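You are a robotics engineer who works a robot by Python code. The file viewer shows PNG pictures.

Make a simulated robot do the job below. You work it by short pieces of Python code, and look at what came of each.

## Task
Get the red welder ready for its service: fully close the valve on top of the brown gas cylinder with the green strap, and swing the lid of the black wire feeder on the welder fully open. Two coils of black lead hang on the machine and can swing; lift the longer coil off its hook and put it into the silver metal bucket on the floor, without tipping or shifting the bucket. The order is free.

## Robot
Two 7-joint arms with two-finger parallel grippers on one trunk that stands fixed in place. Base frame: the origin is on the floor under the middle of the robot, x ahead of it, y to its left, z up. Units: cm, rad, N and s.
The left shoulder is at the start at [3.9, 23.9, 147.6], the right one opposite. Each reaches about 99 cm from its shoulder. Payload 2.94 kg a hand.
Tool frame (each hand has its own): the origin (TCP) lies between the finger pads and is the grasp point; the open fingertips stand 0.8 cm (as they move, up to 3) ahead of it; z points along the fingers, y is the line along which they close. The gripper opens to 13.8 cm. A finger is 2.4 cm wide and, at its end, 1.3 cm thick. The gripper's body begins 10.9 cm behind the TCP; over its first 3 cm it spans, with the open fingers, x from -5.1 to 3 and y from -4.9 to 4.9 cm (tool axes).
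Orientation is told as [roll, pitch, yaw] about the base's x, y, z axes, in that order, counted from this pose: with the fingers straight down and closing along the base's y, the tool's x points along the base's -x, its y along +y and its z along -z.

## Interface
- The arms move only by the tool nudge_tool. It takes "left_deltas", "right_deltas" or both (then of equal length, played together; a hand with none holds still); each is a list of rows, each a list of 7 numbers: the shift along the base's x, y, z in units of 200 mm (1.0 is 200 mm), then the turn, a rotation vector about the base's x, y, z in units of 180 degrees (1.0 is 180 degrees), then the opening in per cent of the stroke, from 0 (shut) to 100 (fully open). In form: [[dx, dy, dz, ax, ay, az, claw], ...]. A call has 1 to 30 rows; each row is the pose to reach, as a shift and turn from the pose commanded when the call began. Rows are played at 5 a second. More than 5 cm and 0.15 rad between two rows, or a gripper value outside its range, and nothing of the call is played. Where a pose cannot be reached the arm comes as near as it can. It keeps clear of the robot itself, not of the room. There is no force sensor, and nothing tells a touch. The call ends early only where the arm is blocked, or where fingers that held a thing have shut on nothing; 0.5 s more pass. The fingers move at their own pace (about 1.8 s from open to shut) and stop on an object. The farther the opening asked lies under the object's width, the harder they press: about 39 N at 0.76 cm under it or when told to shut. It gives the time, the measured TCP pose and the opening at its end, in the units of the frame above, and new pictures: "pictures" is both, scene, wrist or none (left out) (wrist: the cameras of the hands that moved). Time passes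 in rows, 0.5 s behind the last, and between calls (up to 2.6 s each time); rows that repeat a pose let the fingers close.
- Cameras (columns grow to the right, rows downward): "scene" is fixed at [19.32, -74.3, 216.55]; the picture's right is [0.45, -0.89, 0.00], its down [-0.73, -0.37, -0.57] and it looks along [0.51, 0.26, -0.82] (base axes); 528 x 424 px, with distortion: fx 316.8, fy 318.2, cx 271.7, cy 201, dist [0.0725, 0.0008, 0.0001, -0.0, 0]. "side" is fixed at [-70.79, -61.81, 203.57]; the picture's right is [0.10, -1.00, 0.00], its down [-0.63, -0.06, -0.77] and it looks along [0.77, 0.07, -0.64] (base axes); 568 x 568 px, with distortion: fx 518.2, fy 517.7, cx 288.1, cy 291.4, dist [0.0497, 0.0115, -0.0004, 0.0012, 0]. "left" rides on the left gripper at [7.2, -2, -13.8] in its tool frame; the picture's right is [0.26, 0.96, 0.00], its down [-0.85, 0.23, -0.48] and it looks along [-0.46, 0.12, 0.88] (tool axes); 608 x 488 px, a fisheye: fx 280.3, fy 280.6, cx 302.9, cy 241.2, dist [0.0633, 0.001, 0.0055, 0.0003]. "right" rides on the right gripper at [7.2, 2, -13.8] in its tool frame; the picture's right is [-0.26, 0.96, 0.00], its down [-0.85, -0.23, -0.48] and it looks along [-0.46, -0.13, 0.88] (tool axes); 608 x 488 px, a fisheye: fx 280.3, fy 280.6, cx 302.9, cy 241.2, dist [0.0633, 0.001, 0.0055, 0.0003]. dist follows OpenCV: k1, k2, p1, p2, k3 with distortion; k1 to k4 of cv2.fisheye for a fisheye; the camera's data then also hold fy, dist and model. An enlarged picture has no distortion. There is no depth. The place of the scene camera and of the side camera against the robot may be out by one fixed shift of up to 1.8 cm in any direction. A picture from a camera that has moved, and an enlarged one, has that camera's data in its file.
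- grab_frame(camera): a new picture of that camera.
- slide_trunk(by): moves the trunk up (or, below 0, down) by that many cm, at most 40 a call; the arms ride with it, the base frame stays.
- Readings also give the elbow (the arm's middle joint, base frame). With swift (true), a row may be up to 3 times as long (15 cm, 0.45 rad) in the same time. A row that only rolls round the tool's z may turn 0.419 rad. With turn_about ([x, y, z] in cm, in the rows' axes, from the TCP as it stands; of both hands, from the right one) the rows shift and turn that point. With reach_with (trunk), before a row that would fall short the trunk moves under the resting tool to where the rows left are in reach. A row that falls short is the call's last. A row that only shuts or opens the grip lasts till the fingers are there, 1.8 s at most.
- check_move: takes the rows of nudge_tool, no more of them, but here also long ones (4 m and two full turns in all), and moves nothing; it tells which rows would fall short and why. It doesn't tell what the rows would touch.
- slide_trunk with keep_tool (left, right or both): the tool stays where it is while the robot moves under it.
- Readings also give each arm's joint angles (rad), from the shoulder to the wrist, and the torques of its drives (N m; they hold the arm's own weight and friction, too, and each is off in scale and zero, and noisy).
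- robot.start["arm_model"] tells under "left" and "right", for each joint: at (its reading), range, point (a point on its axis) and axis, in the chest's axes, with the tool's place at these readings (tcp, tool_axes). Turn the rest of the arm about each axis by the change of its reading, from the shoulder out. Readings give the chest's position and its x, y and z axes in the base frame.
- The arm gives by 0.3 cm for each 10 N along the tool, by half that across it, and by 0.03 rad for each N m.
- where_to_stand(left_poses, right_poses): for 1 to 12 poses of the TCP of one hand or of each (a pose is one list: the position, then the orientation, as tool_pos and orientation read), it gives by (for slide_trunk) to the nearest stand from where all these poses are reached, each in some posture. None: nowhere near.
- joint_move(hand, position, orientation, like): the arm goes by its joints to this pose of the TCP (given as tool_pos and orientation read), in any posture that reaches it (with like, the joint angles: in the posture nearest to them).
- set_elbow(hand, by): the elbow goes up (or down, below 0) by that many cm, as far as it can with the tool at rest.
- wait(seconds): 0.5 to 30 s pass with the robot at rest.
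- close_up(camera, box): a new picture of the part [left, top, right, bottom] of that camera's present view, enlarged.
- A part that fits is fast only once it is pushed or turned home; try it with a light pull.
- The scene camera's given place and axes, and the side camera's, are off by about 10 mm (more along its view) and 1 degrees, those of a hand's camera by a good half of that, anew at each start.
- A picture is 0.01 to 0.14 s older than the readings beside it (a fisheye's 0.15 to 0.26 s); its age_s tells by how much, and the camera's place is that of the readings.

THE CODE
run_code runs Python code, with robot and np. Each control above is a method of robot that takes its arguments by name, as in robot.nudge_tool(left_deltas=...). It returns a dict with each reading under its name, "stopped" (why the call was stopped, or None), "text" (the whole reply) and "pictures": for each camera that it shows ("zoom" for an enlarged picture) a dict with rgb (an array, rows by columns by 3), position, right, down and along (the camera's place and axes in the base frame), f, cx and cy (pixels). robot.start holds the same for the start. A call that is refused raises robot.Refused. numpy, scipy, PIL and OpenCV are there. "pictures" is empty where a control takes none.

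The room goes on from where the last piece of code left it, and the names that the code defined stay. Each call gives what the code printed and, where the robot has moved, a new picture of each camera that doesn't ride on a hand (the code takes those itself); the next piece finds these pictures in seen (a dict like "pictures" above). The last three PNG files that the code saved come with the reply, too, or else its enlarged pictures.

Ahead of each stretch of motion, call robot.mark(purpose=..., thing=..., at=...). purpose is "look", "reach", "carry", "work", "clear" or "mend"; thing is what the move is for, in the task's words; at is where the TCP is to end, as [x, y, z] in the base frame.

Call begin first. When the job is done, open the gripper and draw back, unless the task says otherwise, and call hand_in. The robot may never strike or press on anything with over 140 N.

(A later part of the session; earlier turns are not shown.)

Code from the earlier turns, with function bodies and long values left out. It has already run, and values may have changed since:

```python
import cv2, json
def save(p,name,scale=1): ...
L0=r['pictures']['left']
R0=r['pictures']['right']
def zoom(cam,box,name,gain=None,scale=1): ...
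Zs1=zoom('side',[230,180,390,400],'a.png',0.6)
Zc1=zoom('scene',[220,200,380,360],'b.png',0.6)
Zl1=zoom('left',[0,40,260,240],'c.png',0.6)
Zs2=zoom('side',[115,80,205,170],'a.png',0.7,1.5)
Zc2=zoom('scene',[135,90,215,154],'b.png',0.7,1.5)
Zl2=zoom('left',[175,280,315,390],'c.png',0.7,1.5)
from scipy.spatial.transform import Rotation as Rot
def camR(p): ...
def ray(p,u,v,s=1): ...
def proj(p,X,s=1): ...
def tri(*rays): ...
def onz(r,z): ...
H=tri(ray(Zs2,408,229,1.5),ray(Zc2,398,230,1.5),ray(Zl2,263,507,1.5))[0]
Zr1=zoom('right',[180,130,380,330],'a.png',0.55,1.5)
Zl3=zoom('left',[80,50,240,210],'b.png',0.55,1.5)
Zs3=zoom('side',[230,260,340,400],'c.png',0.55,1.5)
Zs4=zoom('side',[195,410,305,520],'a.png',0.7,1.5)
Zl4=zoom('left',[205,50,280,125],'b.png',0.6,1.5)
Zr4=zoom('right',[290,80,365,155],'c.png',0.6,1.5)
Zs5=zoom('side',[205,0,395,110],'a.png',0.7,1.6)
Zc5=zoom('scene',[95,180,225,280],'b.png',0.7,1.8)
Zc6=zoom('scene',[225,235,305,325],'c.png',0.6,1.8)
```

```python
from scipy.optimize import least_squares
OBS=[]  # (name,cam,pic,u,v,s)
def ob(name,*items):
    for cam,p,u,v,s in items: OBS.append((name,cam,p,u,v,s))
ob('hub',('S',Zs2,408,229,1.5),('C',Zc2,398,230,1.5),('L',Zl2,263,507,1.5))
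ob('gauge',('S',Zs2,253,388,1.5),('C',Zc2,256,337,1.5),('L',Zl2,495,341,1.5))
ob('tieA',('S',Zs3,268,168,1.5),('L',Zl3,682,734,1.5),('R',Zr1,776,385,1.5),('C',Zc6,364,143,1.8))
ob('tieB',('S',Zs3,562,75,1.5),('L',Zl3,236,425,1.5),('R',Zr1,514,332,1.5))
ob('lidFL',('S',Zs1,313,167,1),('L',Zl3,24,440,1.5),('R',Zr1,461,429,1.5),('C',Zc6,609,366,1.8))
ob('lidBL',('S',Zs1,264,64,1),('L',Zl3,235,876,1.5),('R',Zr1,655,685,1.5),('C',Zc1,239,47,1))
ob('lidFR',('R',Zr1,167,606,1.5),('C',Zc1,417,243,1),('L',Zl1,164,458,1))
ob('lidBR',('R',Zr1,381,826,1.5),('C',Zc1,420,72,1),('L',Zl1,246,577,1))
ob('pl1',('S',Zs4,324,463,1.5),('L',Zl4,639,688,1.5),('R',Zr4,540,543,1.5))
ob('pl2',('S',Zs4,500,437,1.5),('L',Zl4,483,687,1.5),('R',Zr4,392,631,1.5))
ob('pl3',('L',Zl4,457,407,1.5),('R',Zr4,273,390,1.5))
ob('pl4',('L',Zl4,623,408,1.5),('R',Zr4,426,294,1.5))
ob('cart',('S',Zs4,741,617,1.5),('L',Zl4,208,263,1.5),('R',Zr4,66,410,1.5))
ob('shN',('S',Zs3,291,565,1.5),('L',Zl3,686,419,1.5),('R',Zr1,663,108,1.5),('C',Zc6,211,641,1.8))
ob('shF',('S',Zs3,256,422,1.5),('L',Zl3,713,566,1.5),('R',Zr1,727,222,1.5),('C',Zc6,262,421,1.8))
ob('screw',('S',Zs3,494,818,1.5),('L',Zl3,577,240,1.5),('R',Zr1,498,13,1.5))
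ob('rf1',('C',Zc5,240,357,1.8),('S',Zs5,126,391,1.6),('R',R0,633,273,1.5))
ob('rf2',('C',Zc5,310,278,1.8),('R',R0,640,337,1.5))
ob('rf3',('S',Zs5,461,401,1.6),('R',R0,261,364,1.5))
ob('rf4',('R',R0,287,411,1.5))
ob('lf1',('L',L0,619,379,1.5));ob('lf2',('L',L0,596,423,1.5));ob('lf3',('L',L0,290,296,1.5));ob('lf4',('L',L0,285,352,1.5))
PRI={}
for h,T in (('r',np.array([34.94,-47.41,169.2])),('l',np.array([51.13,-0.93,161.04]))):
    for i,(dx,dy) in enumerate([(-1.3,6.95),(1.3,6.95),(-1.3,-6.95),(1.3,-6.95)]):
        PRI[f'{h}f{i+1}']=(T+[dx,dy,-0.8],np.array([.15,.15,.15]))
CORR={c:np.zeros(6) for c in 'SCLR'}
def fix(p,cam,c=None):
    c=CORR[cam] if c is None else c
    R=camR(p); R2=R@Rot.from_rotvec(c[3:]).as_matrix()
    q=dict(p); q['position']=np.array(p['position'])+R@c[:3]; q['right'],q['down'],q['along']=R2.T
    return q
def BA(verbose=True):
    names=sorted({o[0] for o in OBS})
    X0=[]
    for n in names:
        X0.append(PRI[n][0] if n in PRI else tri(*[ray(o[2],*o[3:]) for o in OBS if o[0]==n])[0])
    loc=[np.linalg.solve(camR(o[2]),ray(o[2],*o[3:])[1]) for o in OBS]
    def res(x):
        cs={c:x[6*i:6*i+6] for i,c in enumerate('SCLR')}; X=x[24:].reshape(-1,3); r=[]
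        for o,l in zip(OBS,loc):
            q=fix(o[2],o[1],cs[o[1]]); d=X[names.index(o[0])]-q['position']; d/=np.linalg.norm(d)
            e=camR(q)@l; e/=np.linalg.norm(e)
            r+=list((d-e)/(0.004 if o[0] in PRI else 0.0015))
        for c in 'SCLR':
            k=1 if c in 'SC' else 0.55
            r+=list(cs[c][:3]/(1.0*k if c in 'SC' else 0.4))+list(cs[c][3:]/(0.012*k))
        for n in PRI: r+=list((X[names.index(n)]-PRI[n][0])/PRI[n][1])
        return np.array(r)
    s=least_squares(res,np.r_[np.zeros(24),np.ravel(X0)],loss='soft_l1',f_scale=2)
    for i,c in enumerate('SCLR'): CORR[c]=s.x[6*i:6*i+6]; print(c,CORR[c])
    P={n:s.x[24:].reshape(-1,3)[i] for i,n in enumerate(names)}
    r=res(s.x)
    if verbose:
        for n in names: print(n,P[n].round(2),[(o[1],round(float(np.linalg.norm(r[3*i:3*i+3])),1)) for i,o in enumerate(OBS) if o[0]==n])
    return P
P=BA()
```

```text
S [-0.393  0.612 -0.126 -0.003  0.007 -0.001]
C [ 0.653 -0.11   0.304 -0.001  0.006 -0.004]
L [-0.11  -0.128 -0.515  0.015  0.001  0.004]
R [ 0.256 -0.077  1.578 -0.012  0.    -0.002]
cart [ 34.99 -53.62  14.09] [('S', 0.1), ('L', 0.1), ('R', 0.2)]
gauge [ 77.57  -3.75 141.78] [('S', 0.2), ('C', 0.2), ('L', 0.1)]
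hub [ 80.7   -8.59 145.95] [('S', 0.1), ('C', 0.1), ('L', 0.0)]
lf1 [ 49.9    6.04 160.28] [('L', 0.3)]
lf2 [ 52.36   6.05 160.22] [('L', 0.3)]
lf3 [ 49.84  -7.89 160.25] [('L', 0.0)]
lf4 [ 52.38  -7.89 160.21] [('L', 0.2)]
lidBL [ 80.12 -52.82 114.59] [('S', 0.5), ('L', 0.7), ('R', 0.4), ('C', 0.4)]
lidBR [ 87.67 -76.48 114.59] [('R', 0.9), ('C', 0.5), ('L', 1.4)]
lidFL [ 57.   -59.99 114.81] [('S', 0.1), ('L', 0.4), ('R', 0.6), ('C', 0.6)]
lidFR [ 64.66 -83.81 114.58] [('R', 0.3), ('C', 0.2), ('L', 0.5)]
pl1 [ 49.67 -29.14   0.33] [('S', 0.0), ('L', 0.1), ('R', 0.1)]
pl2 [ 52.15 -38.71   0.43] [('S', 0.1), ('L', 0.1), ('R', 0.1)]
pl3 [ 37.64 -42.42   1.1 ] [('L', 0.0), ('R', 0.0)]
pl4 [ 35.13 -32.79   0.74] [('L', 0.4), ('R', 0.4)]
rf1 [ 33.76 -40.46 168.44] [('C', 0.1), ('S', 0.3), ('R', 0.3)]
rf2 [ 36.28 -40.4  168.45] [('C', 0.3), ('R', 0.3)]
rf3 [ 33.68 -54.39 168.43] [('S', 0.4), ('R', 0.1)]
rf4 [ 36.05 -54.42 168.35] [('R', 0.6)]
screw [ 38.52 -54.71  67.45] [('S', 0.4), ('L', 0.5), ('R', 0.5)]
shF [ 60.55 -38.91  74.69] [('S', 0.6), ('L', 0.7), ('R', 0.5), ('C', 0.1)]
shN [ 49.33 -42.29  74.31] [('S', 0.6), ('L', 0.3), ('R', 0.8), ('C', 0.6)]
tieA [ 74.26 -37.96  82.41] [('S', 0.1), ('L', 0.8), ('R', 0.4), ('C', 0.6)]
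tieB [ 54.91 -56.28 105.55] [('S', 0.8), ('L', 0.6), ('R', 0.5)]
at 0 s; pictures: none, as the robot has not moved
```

```python
def ry(cam,p,u,v,s=1): return ray(fix(p,cam),u,v,s)
def T(*items): return tri(*[ry(*i) for i in items])
print('screen top',T(('S',Zs5,826,240,1.6),('C',Zc6,535,505,1.8)))
S0=robot.start['pictures']['side'];C0=robot.start['pictures']['scene']
zt=T(('S',Zs5,826,240,1.6),('C',Zc6,535,505,1.8))[0][2]
print([onz(ry('S',S0,*uv),zt) for uv in [(412,566),(454,566)]],[onz(ry('C',Zc6,*uv,1.8),zt) for uv in [(508,412),(636,477),(575,615),(430,548)]])
print('handle F',T(('S',Zs1,328,115),('R',Zr1,470,540,1.5),('C',Zc1,247,166),('L',Zl1,279,487)))
print('handle B',T(('S',Zs1,305,74),('R',Zr1,560,652,1.5),('C',Zc1,256,90),('L',Zl1,309,542)))
# bucket rim fit
rim=[('S',Zs4,[(410,102),(684,330),(400,588),(125,360),(210,180),(620,185),(600,510),(200,520)]),
     ('L',Zl4,[(430,182),(203,450),(480,795),(735,520),(300,700),(660,300),(270,260),(660,720)]),
     ('R',Zr4,[(440,167),(163,500),(420,770),(716,470),(240,280),(250,700),(640,675),(640,260)])]
def rr(x):
    return [np.hypot(*(onz_(ry(c,p,u,v,1.5),x[2])[:2]-x[:2]))-x[3] for c,p,l in rim for u,v in l]
def onz_(r,z):
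    o,d=r; return o+d*(z-o[2])/d[2]
s=least_squares(rr,[43,-35,28,13]);print('bucket',s.x,np.abs(s.fun).max())
yawW=np.radians(17.4); ex=np.array([np.cos(yawW),np.sin(yawW),0]); ey=np.array([-np.sin(yawW),np.cos(yawW),0]); ez=np.array([0,0,1.])
RW=np.array([ex,ey,ez]).T
def onpl(r,p0,n):
    o,d=r; return o+d*((p0-o)@n)/(d@n)
tA=P['tieA'];tB=P['tieB']
print('coil A outline')
for uv in [(672,735),(672,680),(700,625),(750,603),(800,592),(835,610),(850,660),(838,720),(800,755),(750,790),(715,790)]:
    print(uv,((onpl(ry('L',Zl3,*uv,1.5),tA+ey*1.4,ey)-tA)@RW).round(1))
print('coil B outline')
for uv in [(250,400),(290,355),(400,365),(470,400),(495,455),(460,500),(380,505),(300,485)]:
    print(uv,((onpl(ry('L',Zl3,*uv,1.5),tB+ey*1.4,ey)-tB)@RW).round(1))
Zl5=zoom('left',[165,125,235,195],'a.png',0.55,1.5)
Zr5=zoom('right',[315,165,375,225],'b.png',0.55,1.5)
Zs6=zoom('side',[240,272,290,322],'c.png',0.55,1.5)
```

```text
screen top (array([ 32.35, -68.7 , 175.47]), [0.05, 0.05])
[array([-59.18, -66.77, 175.47]), array([-58.95, -68.87, 175.47])] [array([ 33.45, -67.71, 175.47]), array([ 33.43, -69.91, 175.47]), array([ 31.15, -70.02, 175.47]), array([ 31.05, -67.64, 175.47])]
handle F (array([ 63.44, -61.41, 117.57]), [0.29, 0.13, 0.47, 0.22])
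handle B (array([ 73.48, -58.18, 117.36]), [0.04, 0.09, 0.07, 0.07])
bucket [ 42.711 -35.772  24.725  13.966] 0.38359764528425266
coil A outline
(672, 735) [-0.9  1.4  5.1]
(672, 680) [-5.   1.4  2.6]
(700, 625) [-8.5  1.4 -5.9]
(750, 603) [ -9.    1.4 -19.7]
(800, 592) [ -8.4   1.4 -36.7]
(835, 610) [ -5.    1.4 -50. ]
(850, 660) [  1.9   1.4 -53.2]
(838, 720) [  7.9   1.4 -42.8]
(800, 755) [  8.4   1.4 -25.7]
(750, 790) [ 7.9  1.4 -8.9]
(715, 790) [ 5.6  1.4 -0.7]
coil B outline
(250, 400) [-1.3  1.4 -0.2]
(290, 355) [-4.   1.4 -4.9]
(400, 365) [ -4.3   1.4 -15.7]
(470, 400) [ -2.6   1.4 -23.2]
(495, 455) [  1.2   1.4 -24.4]
(460, 500) [  4.4   1.4 -17.7]
(380, 505) [ 4.5  1.4 -8.4]
(300, 485) [ 3.3  1.4 -1.6]
a.png (608, 608, 3) {'position': array([ 43.75,  -2.82, 174.84]), 'right': array([-0.263,  0.965, -0.001]), 'down': array([0.849, 0.232, 0.475]), 'along': array([ 0.459,  0.124, -0.88 ]), 'f': 1983.8, 'cx': 1099.7, 'cy': 933.5, 'age_s': 0.23}
b.png (608, 608, 3) {'position': array([ 27.69, -45.33, 183.06]), 'right': array([ 0.264,  0.965, -0.001]), 'down': array([ 0.847, -0.232,  0.478]), 'along': array([ 0.461, -0.127, -0.878]), 'f': 2268.1, 'cx': -48.3, 'cy': 689.4, 'age_s': 0.181}
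c.png (568, 568, 3) {'position': array([-70.79, -61.81, 203.57]), 'right': array([ 0.097, -0.995,  0.   ]), 'down': array([-0.635, -0.062, -0.77 ]), 'along': array([ 0.767,  0.075, -0.638]), 'f': 5873.7, 'cx': 545.5, 'cy': 220.3, 'age_s': 0.128}
at 0 s; pictures: a.png, b.png, c.png
```

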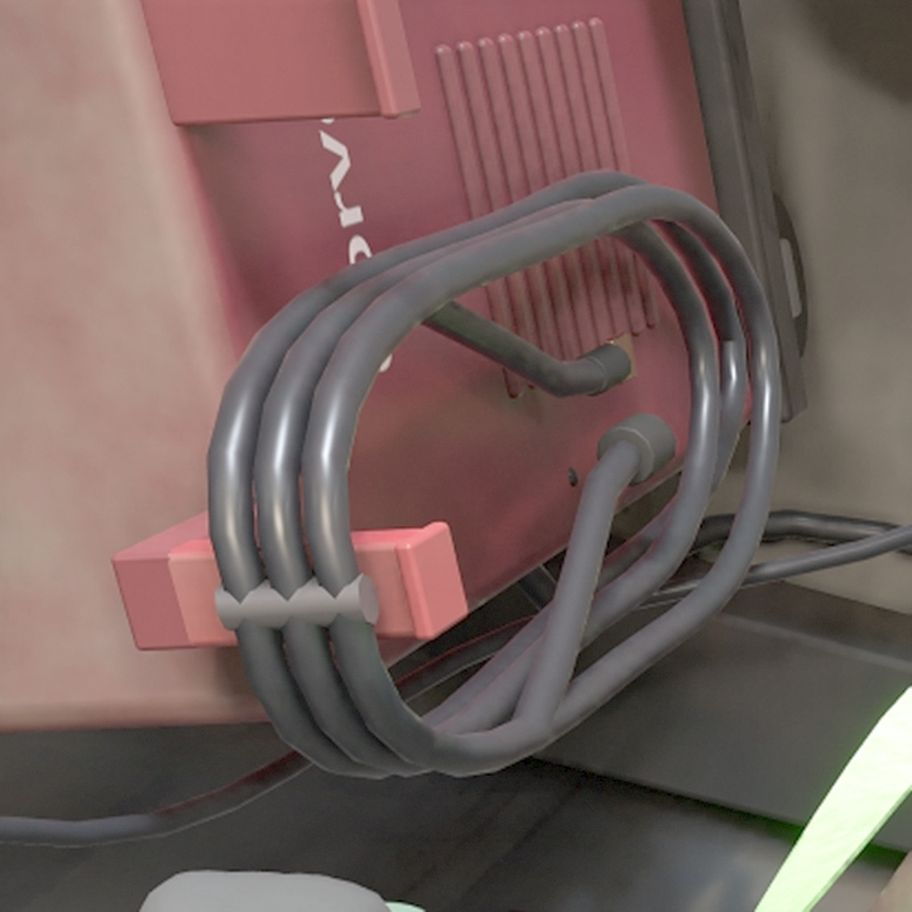

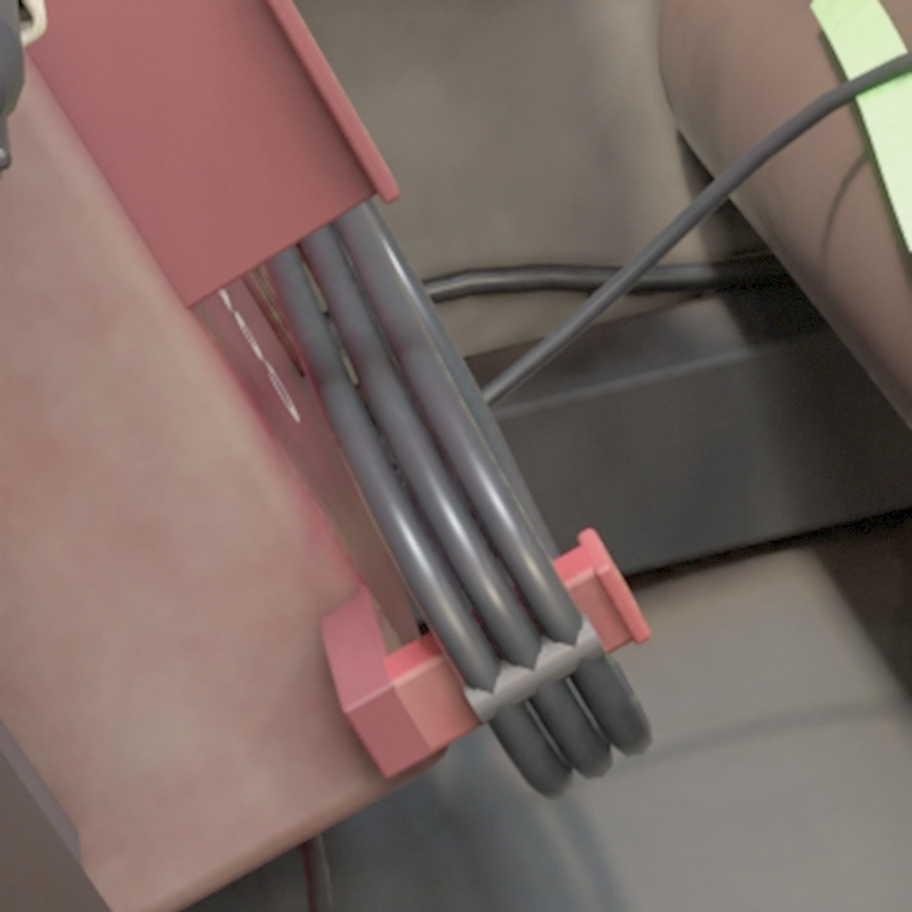

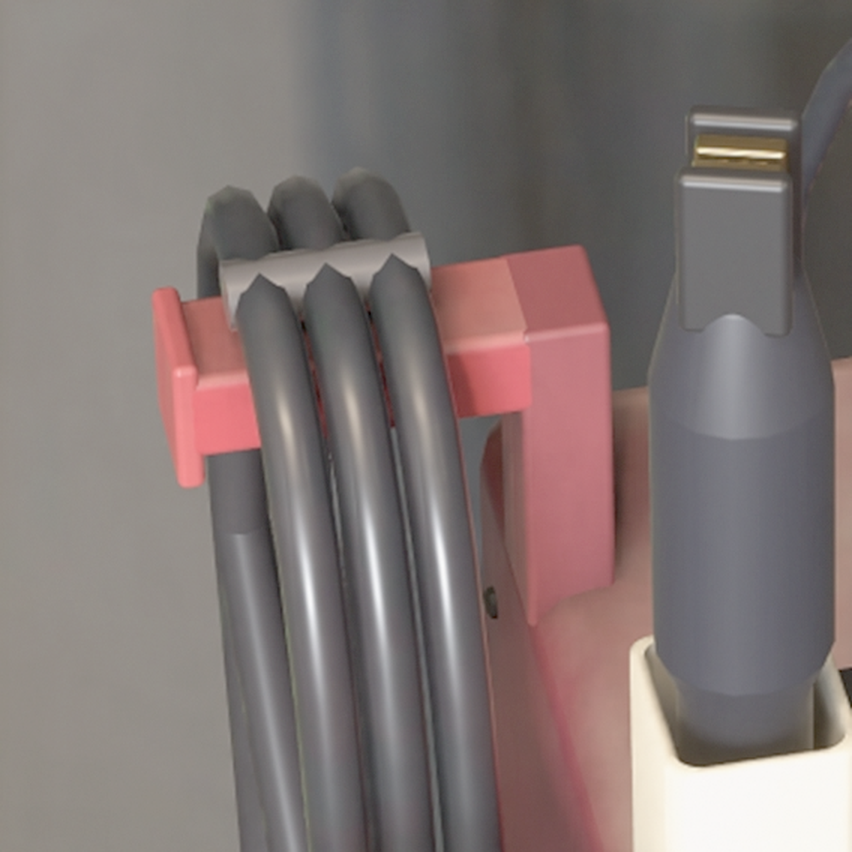

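```python
for uv in [(296,787),(336,818),(318,735)]:
    print('A bottom',((onpl(ry('S',Zs3,*uv,1.5),tA,ex)-tA)@RW).round(1))
for uv in [(532,446),(590,472),(568,428)]:
    print('B bottom',((onpl(ry('S',Zs3,*uv,1.5),tB,ex)-tB)@RW).round(1))
def W(x): return ((x[0]-tA)@RW).round(2),x[1]
print('lip near top',W(T(('S',Zs6,184,370,1.5),('L',Zl5,405,545,1.5),('R',Zr5,602,568,1.5),('C',Zc6,300,160,1.8))))
print('lip far top',W(T(('S',Zs6,164,291,1.5),('L',Zl5,424,637,1.5),('R',Zr5,642,636,1.5),('C',Zc6,310,120,1.8))))
print('post near in',W(T(('S',Zs6,606,327,1.5),('L',Zl5,113,560,1.5),('R',Zr5,346,711,1.5),('C',Zc6,469,194,1.8))))
print('post far in',W(T(('S',Zs6,581,245,1.5),('L',Zl5,136,648,1.5),('R',Zr5,387,777,1.5),('C',Zc6,477,149,1.8))))
print('post foot',W(T(('S',Zs6,612,580,1.5),('R',Zr5,322,620,1.5),('C',Zc6,473,252,1.8))))
print('tie ends',W(T(('S',Zs6,222,268,1.5),('R',Zr5,595,635,1.5),('C',Zc6,323,136,1.8))),W(T(('S',Zs6,424,242,1.5),('R',Zr5,475,708,1.5),('C',Zc6,405,147,1.8))))
Zs7=zoom('side',[235,320,305,400],'a.png',0.55,1.5)
Zl6=zoom('left',[150,100,330,280],'b.png',0.55,1.5)
save(S0,'c.png',1.6)
```

```text
A bottom [ -0.   -0.2 -57.7]
A bottom [ -0.   -3.1 -61.9]
A bottom [ -0.   -2.  -52.4]
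B bottom [  0.    1.  -25.7]
B bottom [ -0.   -2.5 -28.4]
B bottom [  0.   -1.1 -24.7]
lip near top (array([-1.31,  3.34, -1.24]), [0.03, 0.1, 0.1, 0.16])
lip far top (array([ 1.38,  3.34, -1.26]), [0.02, 0.07, 0.06, 0.1])
post near in (array([-1.28, -5.93, -1.64]), [0.01, 0.05, 0.04, 0.09])
post far in (array([ 1.4, -5.9, -1.5]), [0.01, 0.08, 0.07, 0.14])
post foot (array([-1.45, -5.98, -8.89]), [0.04, 0.06, 0.08])
tie ends (array([-0.36,  2.19,  0.62]), [0.08, 0.08, 0.04]) (array([-0.12, -2.21,  0.41]), [0.03, 0.06, 0.07])
a.png (568, 568, 3) {'position': array([-70.79, -61.81, 203.57]), 'right': array([ 0.097, -0.995,  0.   ]), 'down': array([-0.635, -0.062, -0.77 ]), 'along': array([ 0.767,  0.075, -0.638]), 'f': 3684.4, 'cx': 412.7, 'cy': -203.8, 'age_s': 0.128}
b.png (608, 608, 3) {'position': array([ 43.75,  -2.82, 174.84]), 'right': array([-0.263,  0.965, -0.001]), 'down': array([0.849, 0.232, 0.475]), 'along': array([ 0.459,  0.124, -0.88 ]), 'f': 814.9, 'cx': 523.0, 'cy': 483.3, 'age_s': 0.23}
at 0 s; pictures: a.png, b.png, c.png
```

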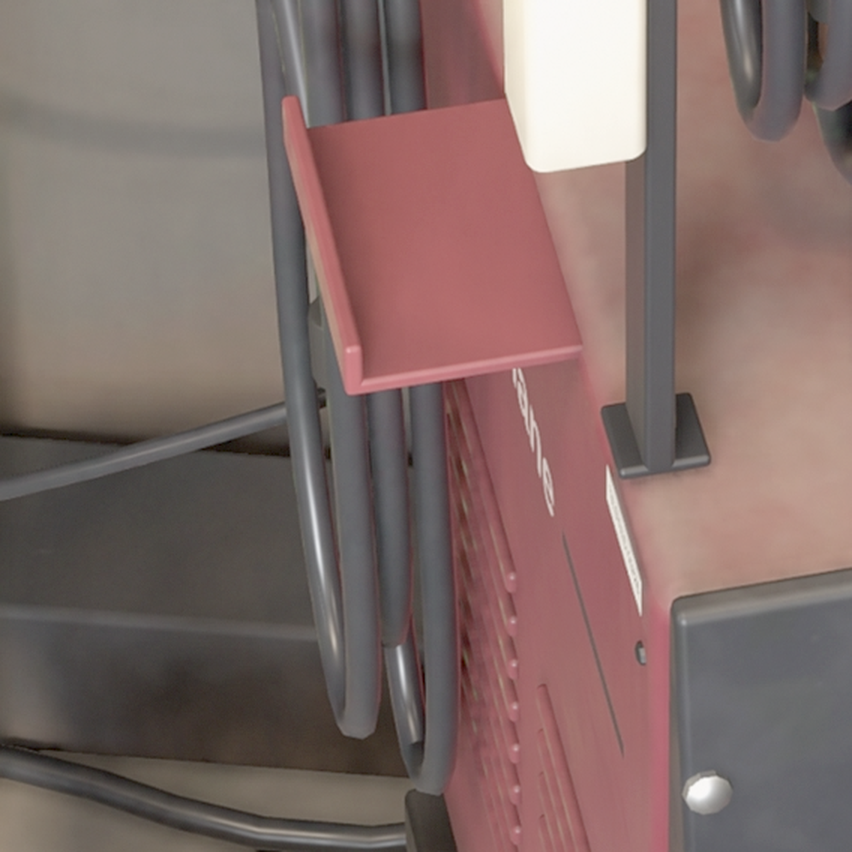

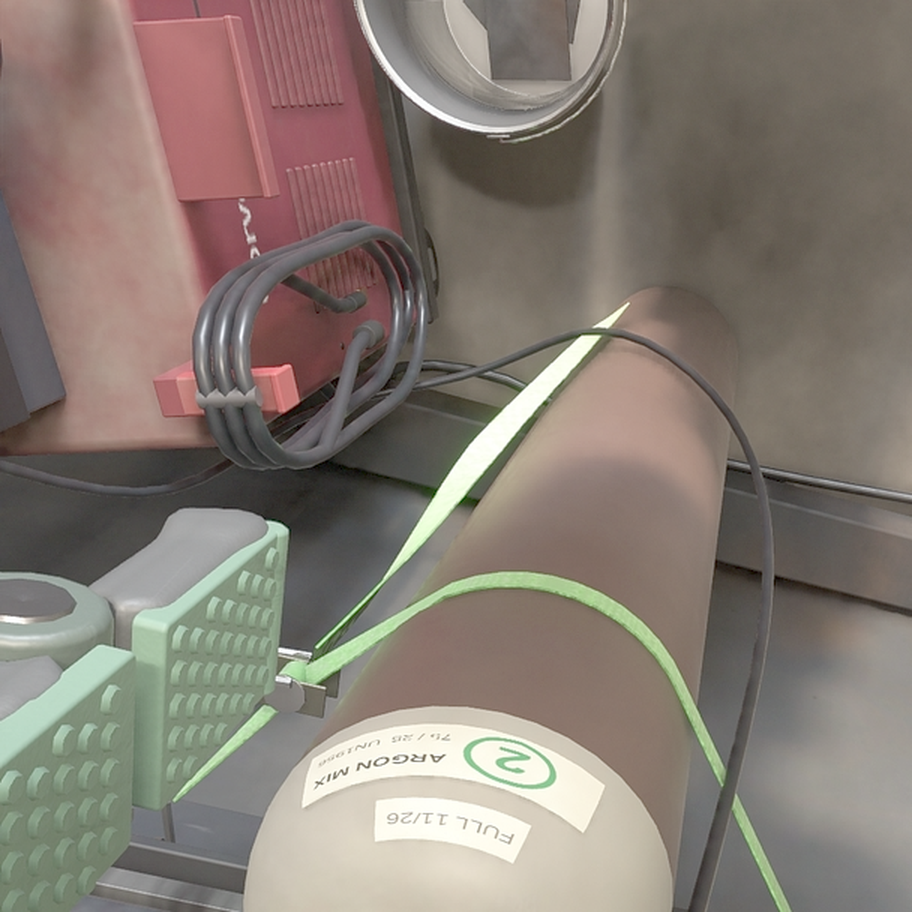

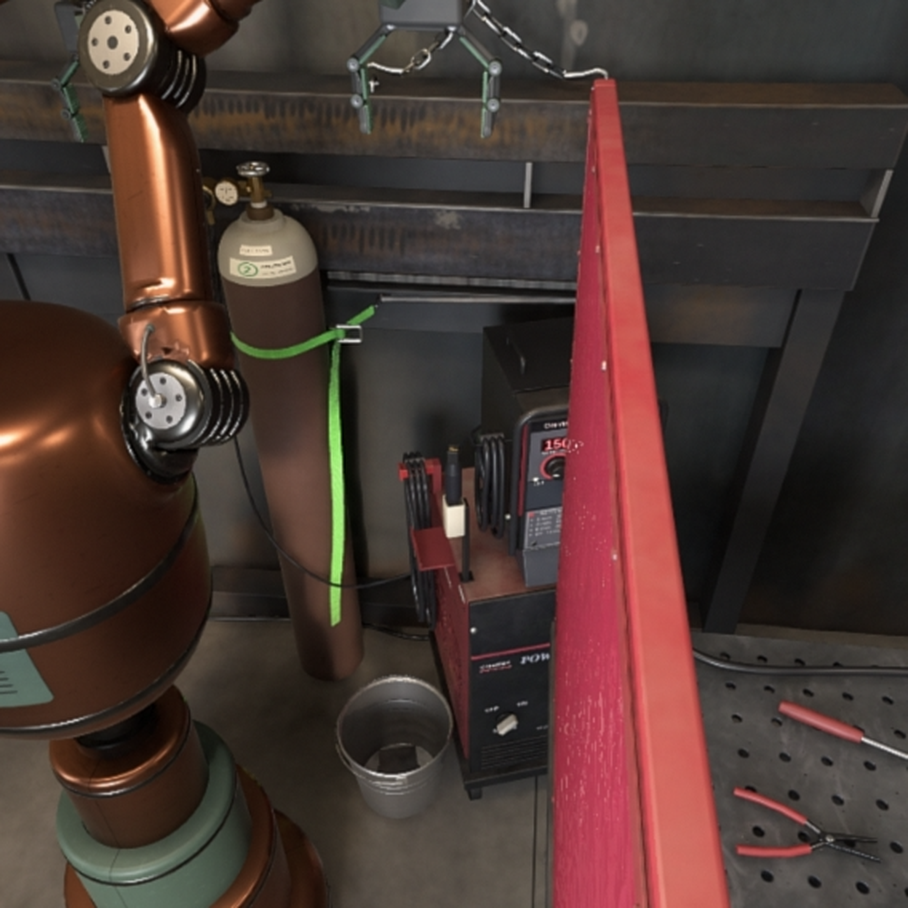

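```python
AM=robot.start['arm_model']
R0t=np.array([[-1,0,0],[0,1,0],[0,0,-1.]]).T
def o2R(o): return Rot.from_euler('xyz',o).as_matrix()@R0t
def R2o(R): return Rot.from_matrix(R@R0t.T).as_euler('xyz')
def fk(h,q,cp=None,cR=None,full=False):
    m=AM[h]; R=np.eye(3); t=np.zeros(3); pts=[];axs=[]
    for i in range(7):
        a=np.array(m['axis'][i]);a=a/np.linalg.norm(a);p=np.array(m['point'][i])
        pts.append(R@p+t);axs.append(R@a)
        Ri=cv2.Rodrigues(a*(q[i]-m['at'][i]))[0]
        t=R@(p-Ri@p)+t; R=R@Ri
    X=R@np.array(m['tcp'])+t; Rt=R@np.array(m['tool_axes']).T
    if cp is None: cp=np.array(robot.start['chest position']);cR=np.array(robot.start['chest axes']).T
    if full: return cR@X+cp,cR@Rt,np.array(pts)@cR.T+cp,np.array(axs)@cR.T
    return cR@X+cp,cR@Rt
for h in ('left','right'):
    X,R,pts,axs=fk(h,robot.start[h+'_joint angles'],full=True); print(X,R2o(R));print(pts, np.linalg.norm(pts[3]-pts[1]),np.linalg.norm(pts[5]-pts[3]),np.linalg.norm(X-pts[5]))
V=np.array([80.7,-8.6,145.3])
for h in ('left','right'):
  for pitch in (0,-0.3,-0.5,-0.8,-1.2):
    for yaw in (-0.9,0,0.9):
        try:
            r=robot.where_to_stand(**{h+'_poses':[[*V,0,pitch,yaw]]}); print(h,pitch,yaw,r['text'][:150].replace('\n',' '))
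        except Exception as e: print(e)
```

```text
[ 50.88   -0.616 160.969] [ 0.001  0.001 -0.   ]
[[  2.014  17.64  144.216]
 [  3.766  23.988 147.562]
 [ 12.253  25.566 154.743]
 [ 32.195  26.128 172.033]
 [ 37.703  17.89  177.895]
 [ 50.896  -0.655 186.669]
 [ 50.894  -0.645 181.169]] 37.571415164942515 35.7948049012584 25.700326555028397
[ 34.872 -47.129 169.201] [-0.001 -0.001  0.001]
[[  2.007 -17.35  144.219]
 [  3.3   -23.582 147.993]
 [  9.915 -20.795 156.634]
 [ 25.232 -17.288 177.849]
 [ 27.489 -26.13  184.858]
 [ 34.859 -47.102 194.901]
 [ 34.859 -47.111 189.401]] 37.576714398757794 35.66954833702577 25.70041998745141
left 0 -0.9 by: None
left 0 0 by: None
left 0 0.9 by: None
left -0.3 -0.9 by: None
left -0.3 0 by: None
left -0.3 0.9 by: None
left -0.5 -0.9 by: None
left -0.5 0 by: None
left -0.5 0.9 by: None
left -0.8 -0.9 by: 10.0
left -0.8 0 by: 10.0
left -0.8 0.9 by: None
left -1.2 -0.9 by: 0.0
left -1.2 0 by: 0.0
left -1.2 0.9 by: None
right 0 -0.9 by: None
right 0 0 by: None
right 0 0.9 by: None
right -0.3 -0.9 by: None
right -0.3 0 by: None
right -0.3 0.9 by: None
right -0.5 -0.9 by: None
right -0.5 0 by: 10.0
right -0.5 0.9 by: None
right -0.8 -0.9 by: None
right -0.8 0 by: 10.0
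right -0.8 0.9 by: 10.0
right -1.2 -0.9 by: None
right -1.2 0 by: 0.0
right -1.2 0.9 by: 0.0
at 0 s; pictures: scene, side
```

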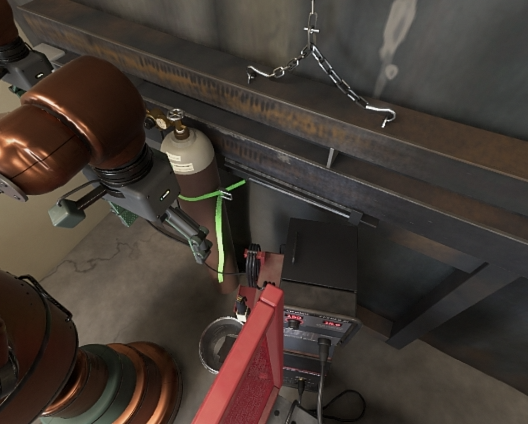

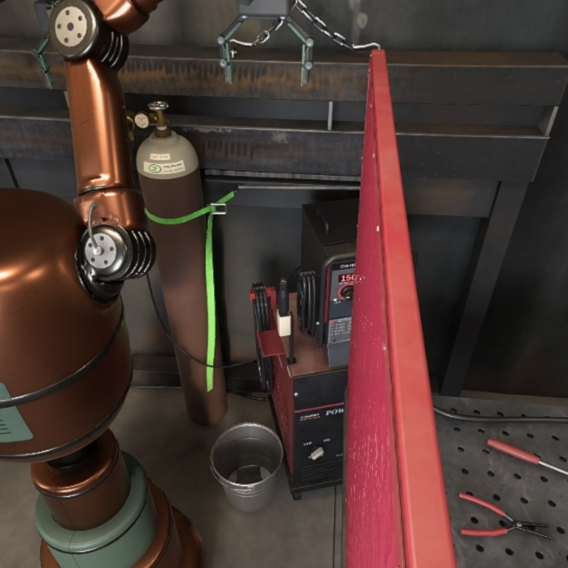

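```python
print('knob',T(('C',Zc2,101,342,1.5),('L',Zl2,698,302,1.5)))
print('gauge2 (on x=77.6)',onpl(ry('L',Zl2,795,513,1.5),np.array([77.6,0,0]),np.array([1.,0,0])))
print('stiffener top',T(('S',Zs5,602,477,1.6),('R',R0,466,594,1.5),('C',C0,333,149)))
print('stiffener bot',T(('S',Zs5,596,610,1.6),('R',R0,465,549,1.5),('C',C0,329,167)))
hub=P['hub']
b=[T(('S',Zs2,343,270,1.5),('L',Zl2,335,435,1.5),('C',Zc2,318,270,1.5)),T(('S',Zs2,432,272,1.5),('L',Zl2,218,418,1.5),('C',Zc2,389,298,1.5)),T(('S',Zs2,500,244,1.5),('L',Zl2,157,473,1.5),('C',Zc2,470,268,1.5))]
for x in b: print(x, x[0]-hub, np.degrees(np.arctan2(*(x[0]-hub)[1::-1])))
Zr6=zoom('right',[490,250,600,360],'a.png',0.6,1.4)
Zl7=zoom('left',[100,260,420,440],'b.png',0.6,1.5)
Zc7=zoom('scene',[0,0,260,200],'c.png',0.6,1.8)
```

```text
knob (array([ 75.52,   1.58, 140.96]), [0.07, 0.07])
gauge2 (on x=77.6) [ 77.6     5.079 145.687]
stiffener top (array([ 90.61, -60.28, 145.05]), [0.26, 0.01, 0.25])
stiffener bot (array([ 91.07, -60.32, 135.88]), [0.27, 0.34, 0.22])
(array([ 78.17,  -7.14, 145.51]), [0.04, 0.06, 0.09]) [-2.526  1.454 -0.444] 150.07895913482596
(array([ 78.11, -10.07, 145.61]), [0.05, 0.03, 0.04]) [-2.586 -1.476 -0.344] -150.2820352666944
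(array([ 80.59, -11.51, 145.59]), [0.04, 0.02, 0.03]) [-0.106 -2.916 -0.364] -92.08425539507893
a.png (608, 608, 3) {'position': array([ 27.69, -45.33, 183.06]), 'right': array([ 0.264,  0.965, -0.001]), 'down': array([ 0.847, -0.232,  0.478]), 'along': array([ 0.461, -0.127, -0.878]), 'f': 687.3, 'cx': -522.5, 'cy': 65.8, 'age_s': 0.181}
b.png (608, 608, 3) {'position': array([ 43.75,  -2.82, 174.84]), 'right': array([-0.263,  0.965, -0.001]), 'down': array([0.849, 0.232, 0.475]), 'along': array([ 0.459,  0.124, -0.88 ]), 'f': 400.4, 'cx': 402.6, 'cy': 93.2, 'age_s': 0.23}
c.png (425, 528, 3) {'position': array([ 19.32, -74.3 , 216.55]), 'right': array([ 0.454, -0.891,  0.   ]), 'down': array([-0.73 , -0.372, -0.573]), 'along': array([ 0.511,  0.26 , -0.819]), 'f': 675.3, 'cx': 552.1, 'cy': 421.0, 'age_s': 0.103}
at 0 s; pictures: a.png, b.png, c.png
```

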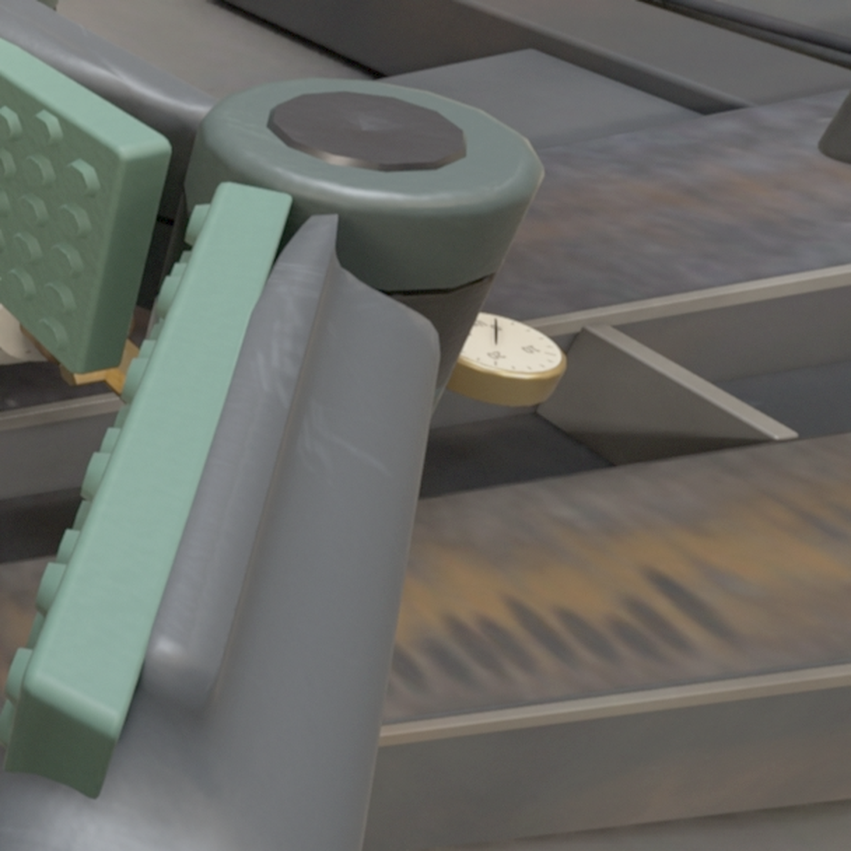

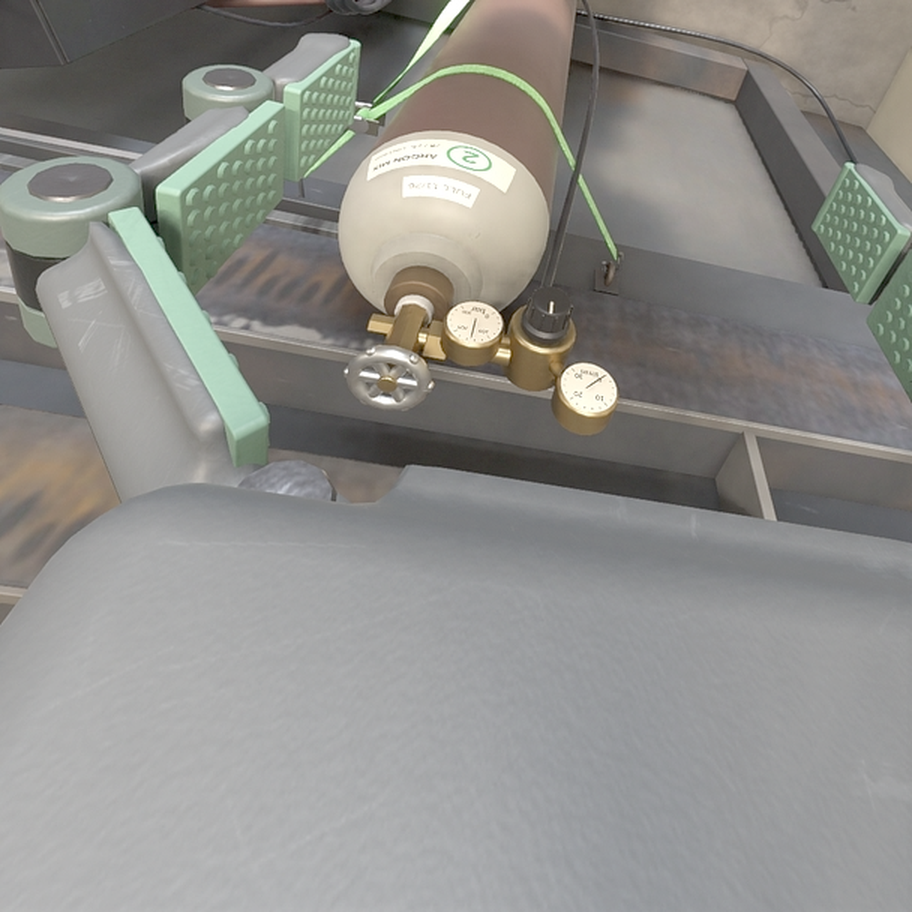

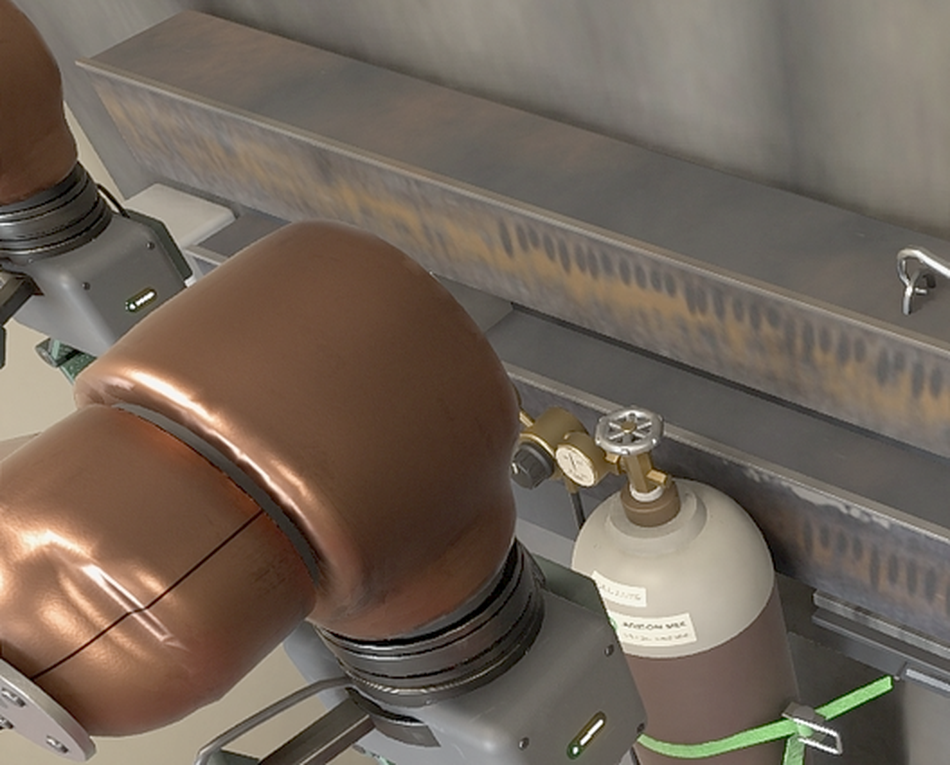

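```python
from scipy.spatial.transform import Slerp
def onaxis(r,xy):
    o,d=r; t=((np.array(xy)-o[:2])@d[:2])/(d[:2]@d[:2]); return o+t*d
print('wheel centre',onaxis(ry('S',Zs2,411,246,1.5),hub[:2]),onaxis(ry('C',Zc2,401,243,1.5),hub[:2]))
CMD={h:[np.array(robot.start[h+'_tool_pos'],float),o2R(robot.start[h+'_orientation']),100.] for h in ('left','right')}
LAST=robot.start
def rows(h,poses):
    p0,R0_,_=CMD[h]
    return [[*((p-p0)/20).tolist(),*(Rot.from_matrix(R@R0_.T).as_rotvec()/np.pi).tolist(),float(np.clip(g,0,100))] for p,R,g in poses]
def seg(a,b,dl=4.0,da=0.12,n=None,ease=False):
    ang=np.linalg.norm(Rot.from_matrix(b[1]@a[1].T).as_rotvec())
    if n is None: n=int(max(1,np.ceil(max(np.linalg.norm(b[0]-a[0])/dl,ang/da)*(1.3 if ease else 1))))
    sl=Slerp([0,1],Rot.from_matrix([a[1],b[1]])); out=[]
    for i in range(1,n+1):
        t=i/n
        if ease: t=min(1,0.4*t+0.6*(3*t*t-2*t**3))
        out.append([a[0]+(b[0]-a[0])*t,sl(t).as_matrix(),a[2]+(b[2]-a[2])*t])
    return out
def pc(w): return w/13.8*100
WC=np.array([80.7,-8.59,145.35]); GP=np.array([0.55,0,2.0])
def vpose(psi,w,th=1.0,back=0,up=0):
    R=o2R([0,-th,np.radians(psi)]); return [WC-R@(GP+[0,0,back])+[0,0,up],R,pc(w)]
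for h,a,b in (('left',30,-60),('left',26,-60),('right',72,-48)):
    ps=[vpose(a,8.5,back=5),vpose(a,8.5)]+[vpose(x,6) for x in np.linspace(a,b,13)[1:]]
    r=robot.check_move(**{h+'_deltas':rows(h,ps)}); print(h,a,b,r['text']); 
print(r.keys())
```

```text
wheel centre [ 80.7    -8.605 145.377] [ 80.674  -8.573 145.441]
left 30 -60 every row is in reach
left 26 -60 every row is in reach
right 72 -48 right hand would fall short: row 11, 12, 13, 14 (row 11: the arm would meet the other arm; short by 0.2 cm and 0.175 rad; another posture of the arm reaches the last pose; with reach_with the robot looks for a place from which the rows are in reach)
dict_keys(['stopped', 'text', 'right hand would fall short', 'pictures'])
at 0 s; pictures: scene, side
```

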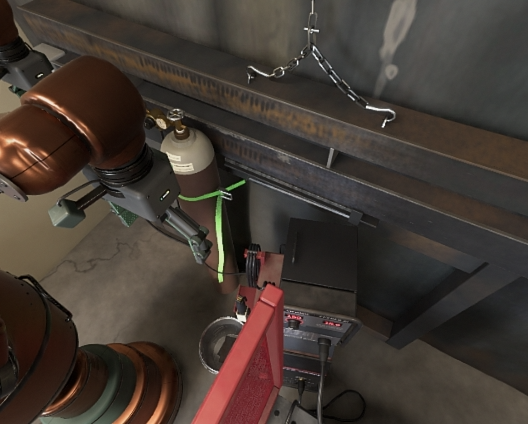

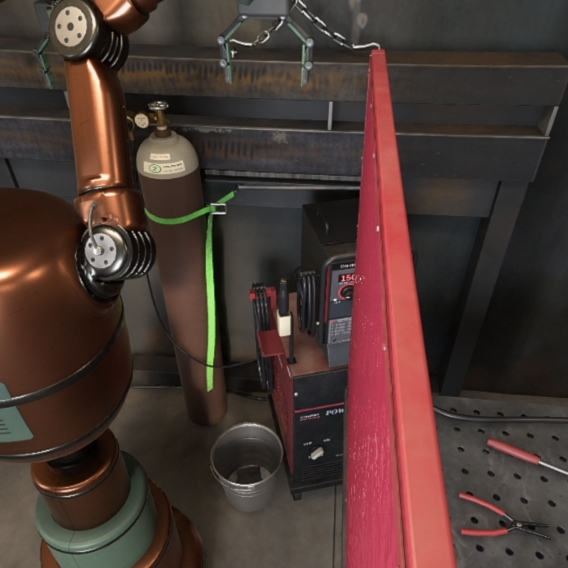

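```python
def brief(r):
    print('t',r['time_s'],'stopped',r['stopped'],'chest',r.get('chest position'))
    for h in ('left','right'):
        print(h,r[h+'_tool_pos'],r[h+'_orientation'],'w',r[h+'_grip_width'],'elbow',r[h+'_elbow'],'\n   q',r[h+'_joint angles'],'tau',r[h+'_joint torques'])
        print('   err',(np.array(r[h+'_tool_pos'])-CMD[h][0]).round(2),Rot.from_matrix(o2R(r[h+'_orientation'])@CMD[h][1].T).as_rotvec().round(3))
def go(left=None,right=None,**kw):
    global LAST
    a={}
    if left: a['left_deltas']=rows('left',left)
    if right: a['right_deltas']=rows('right',right)
    r=robot.nudge_tool(**a,**kw); LAST=r
    if left: CMD['left']=list(left[-1])
    if right: CMD['right']=list(right[-1])
    brief(r)
    if r['stopped'] or 'short' in r['text']: print(r['text'])
    return r
for a in (34,38):
    ps=[vpose(a,8.5,back=5),vpose(a,8.5)]
    print(a,robot.check_move(left_deltas=rows('left',ps))['text'])
pre=vpose(30,8.0,back=5)
robot.mark(purpose='reach',thing='valve on top of the brown gas cylinder',at=vpose(30,8)[0].round(1).tolist())
r=go(left=seg(CMD['left'],pre,ease=True,da=0.11),pictures='wrist')
L1=robot.grab_frame(camera='left')['pictures']['left'];save(L1,'a.png',1.5)
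Zs8=zoom('side',[115,70,205,160],'b.png',0.7,1.5)
Zc8=zoom('scene',[125,80,205,144],'c.png',0.7,1.6)
```

```text
34 left hand would fall short: row 2 (row 2: the arm is stretched; short by 5.1 cm and 0.0 rad; the last pose is in reach with the trunk moved by 5.0 cm; with reach_with the robot looks for a place from which the rows are in reach)
38 left hand would fall short: row 1, 2 (row 1: the arm is stretched; short by 2.4 cm and 0.087 rad; no clear posture reaches the last pose from here; it does with the tool turned by [-0.227, -0.175, -0.436] rad about the base axes; with reach_with the robot looks for a place from which the rows are in reach)
t 3.5 stopped None chest [0.04, 0.12, 144.16]
left [75.77, -11.29, 149.47] [0.001, -1.001, 0.525] w 8.17 elbow [33.21, 5.05, 160.83] 
   q [2.155, -0.003, -1.866, 0.761, 1.431, -1.463, 1.682] tau [26.35, 17.09, 3.05, -6.88, -2.1, 0.1, 0.0]
   err [-0.09  0.1  -0.12] [ 0.001 -0.001  0.002]
right [34.94, -47.41, 169.22] [-0.001, -0.001, 0.0] w 13.78 elbow [25.25, -17.55, 177.74] 
   q [2.515, 0.293, 1.513, 1.443, 0.648, 2.012, 1.609] tau [15.92, 0.47, -6.3, -6.34, 1.1, -0.06, -0.08]
   err [0.   0.   0.02] [0. 0. 0.]
b.png (568, 568, 3) {'position': array([-70.79, -61.81, 203.57]), 'right': array([ 0.097, -0.995,  0.   ]), 'down': array([-0.635, -0.062, -0.77 ]), 'along': array([ 0.767,  0.075, -0.638]), 'f': 3292.0, 'cx': 1091.3, 'cy': 1394.5, 'age_s': 0.113}
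c.png (425, 528, 3) {'position': array([ 19.32, -74.3 , 216.55]), 'right': array([ 0.454, -0.891,  0.   ]), 'down': array([-0.73 , -0.372, -0.573]), 'along': array([ 0.511,  0.26 , -0.819]), 'f': 2131.6, 'cx': 970.3, 'cy': 800.0, 'age_s': 0.121}
at 3 s; pictures: scene, side, a.png, b.png, c.png
```

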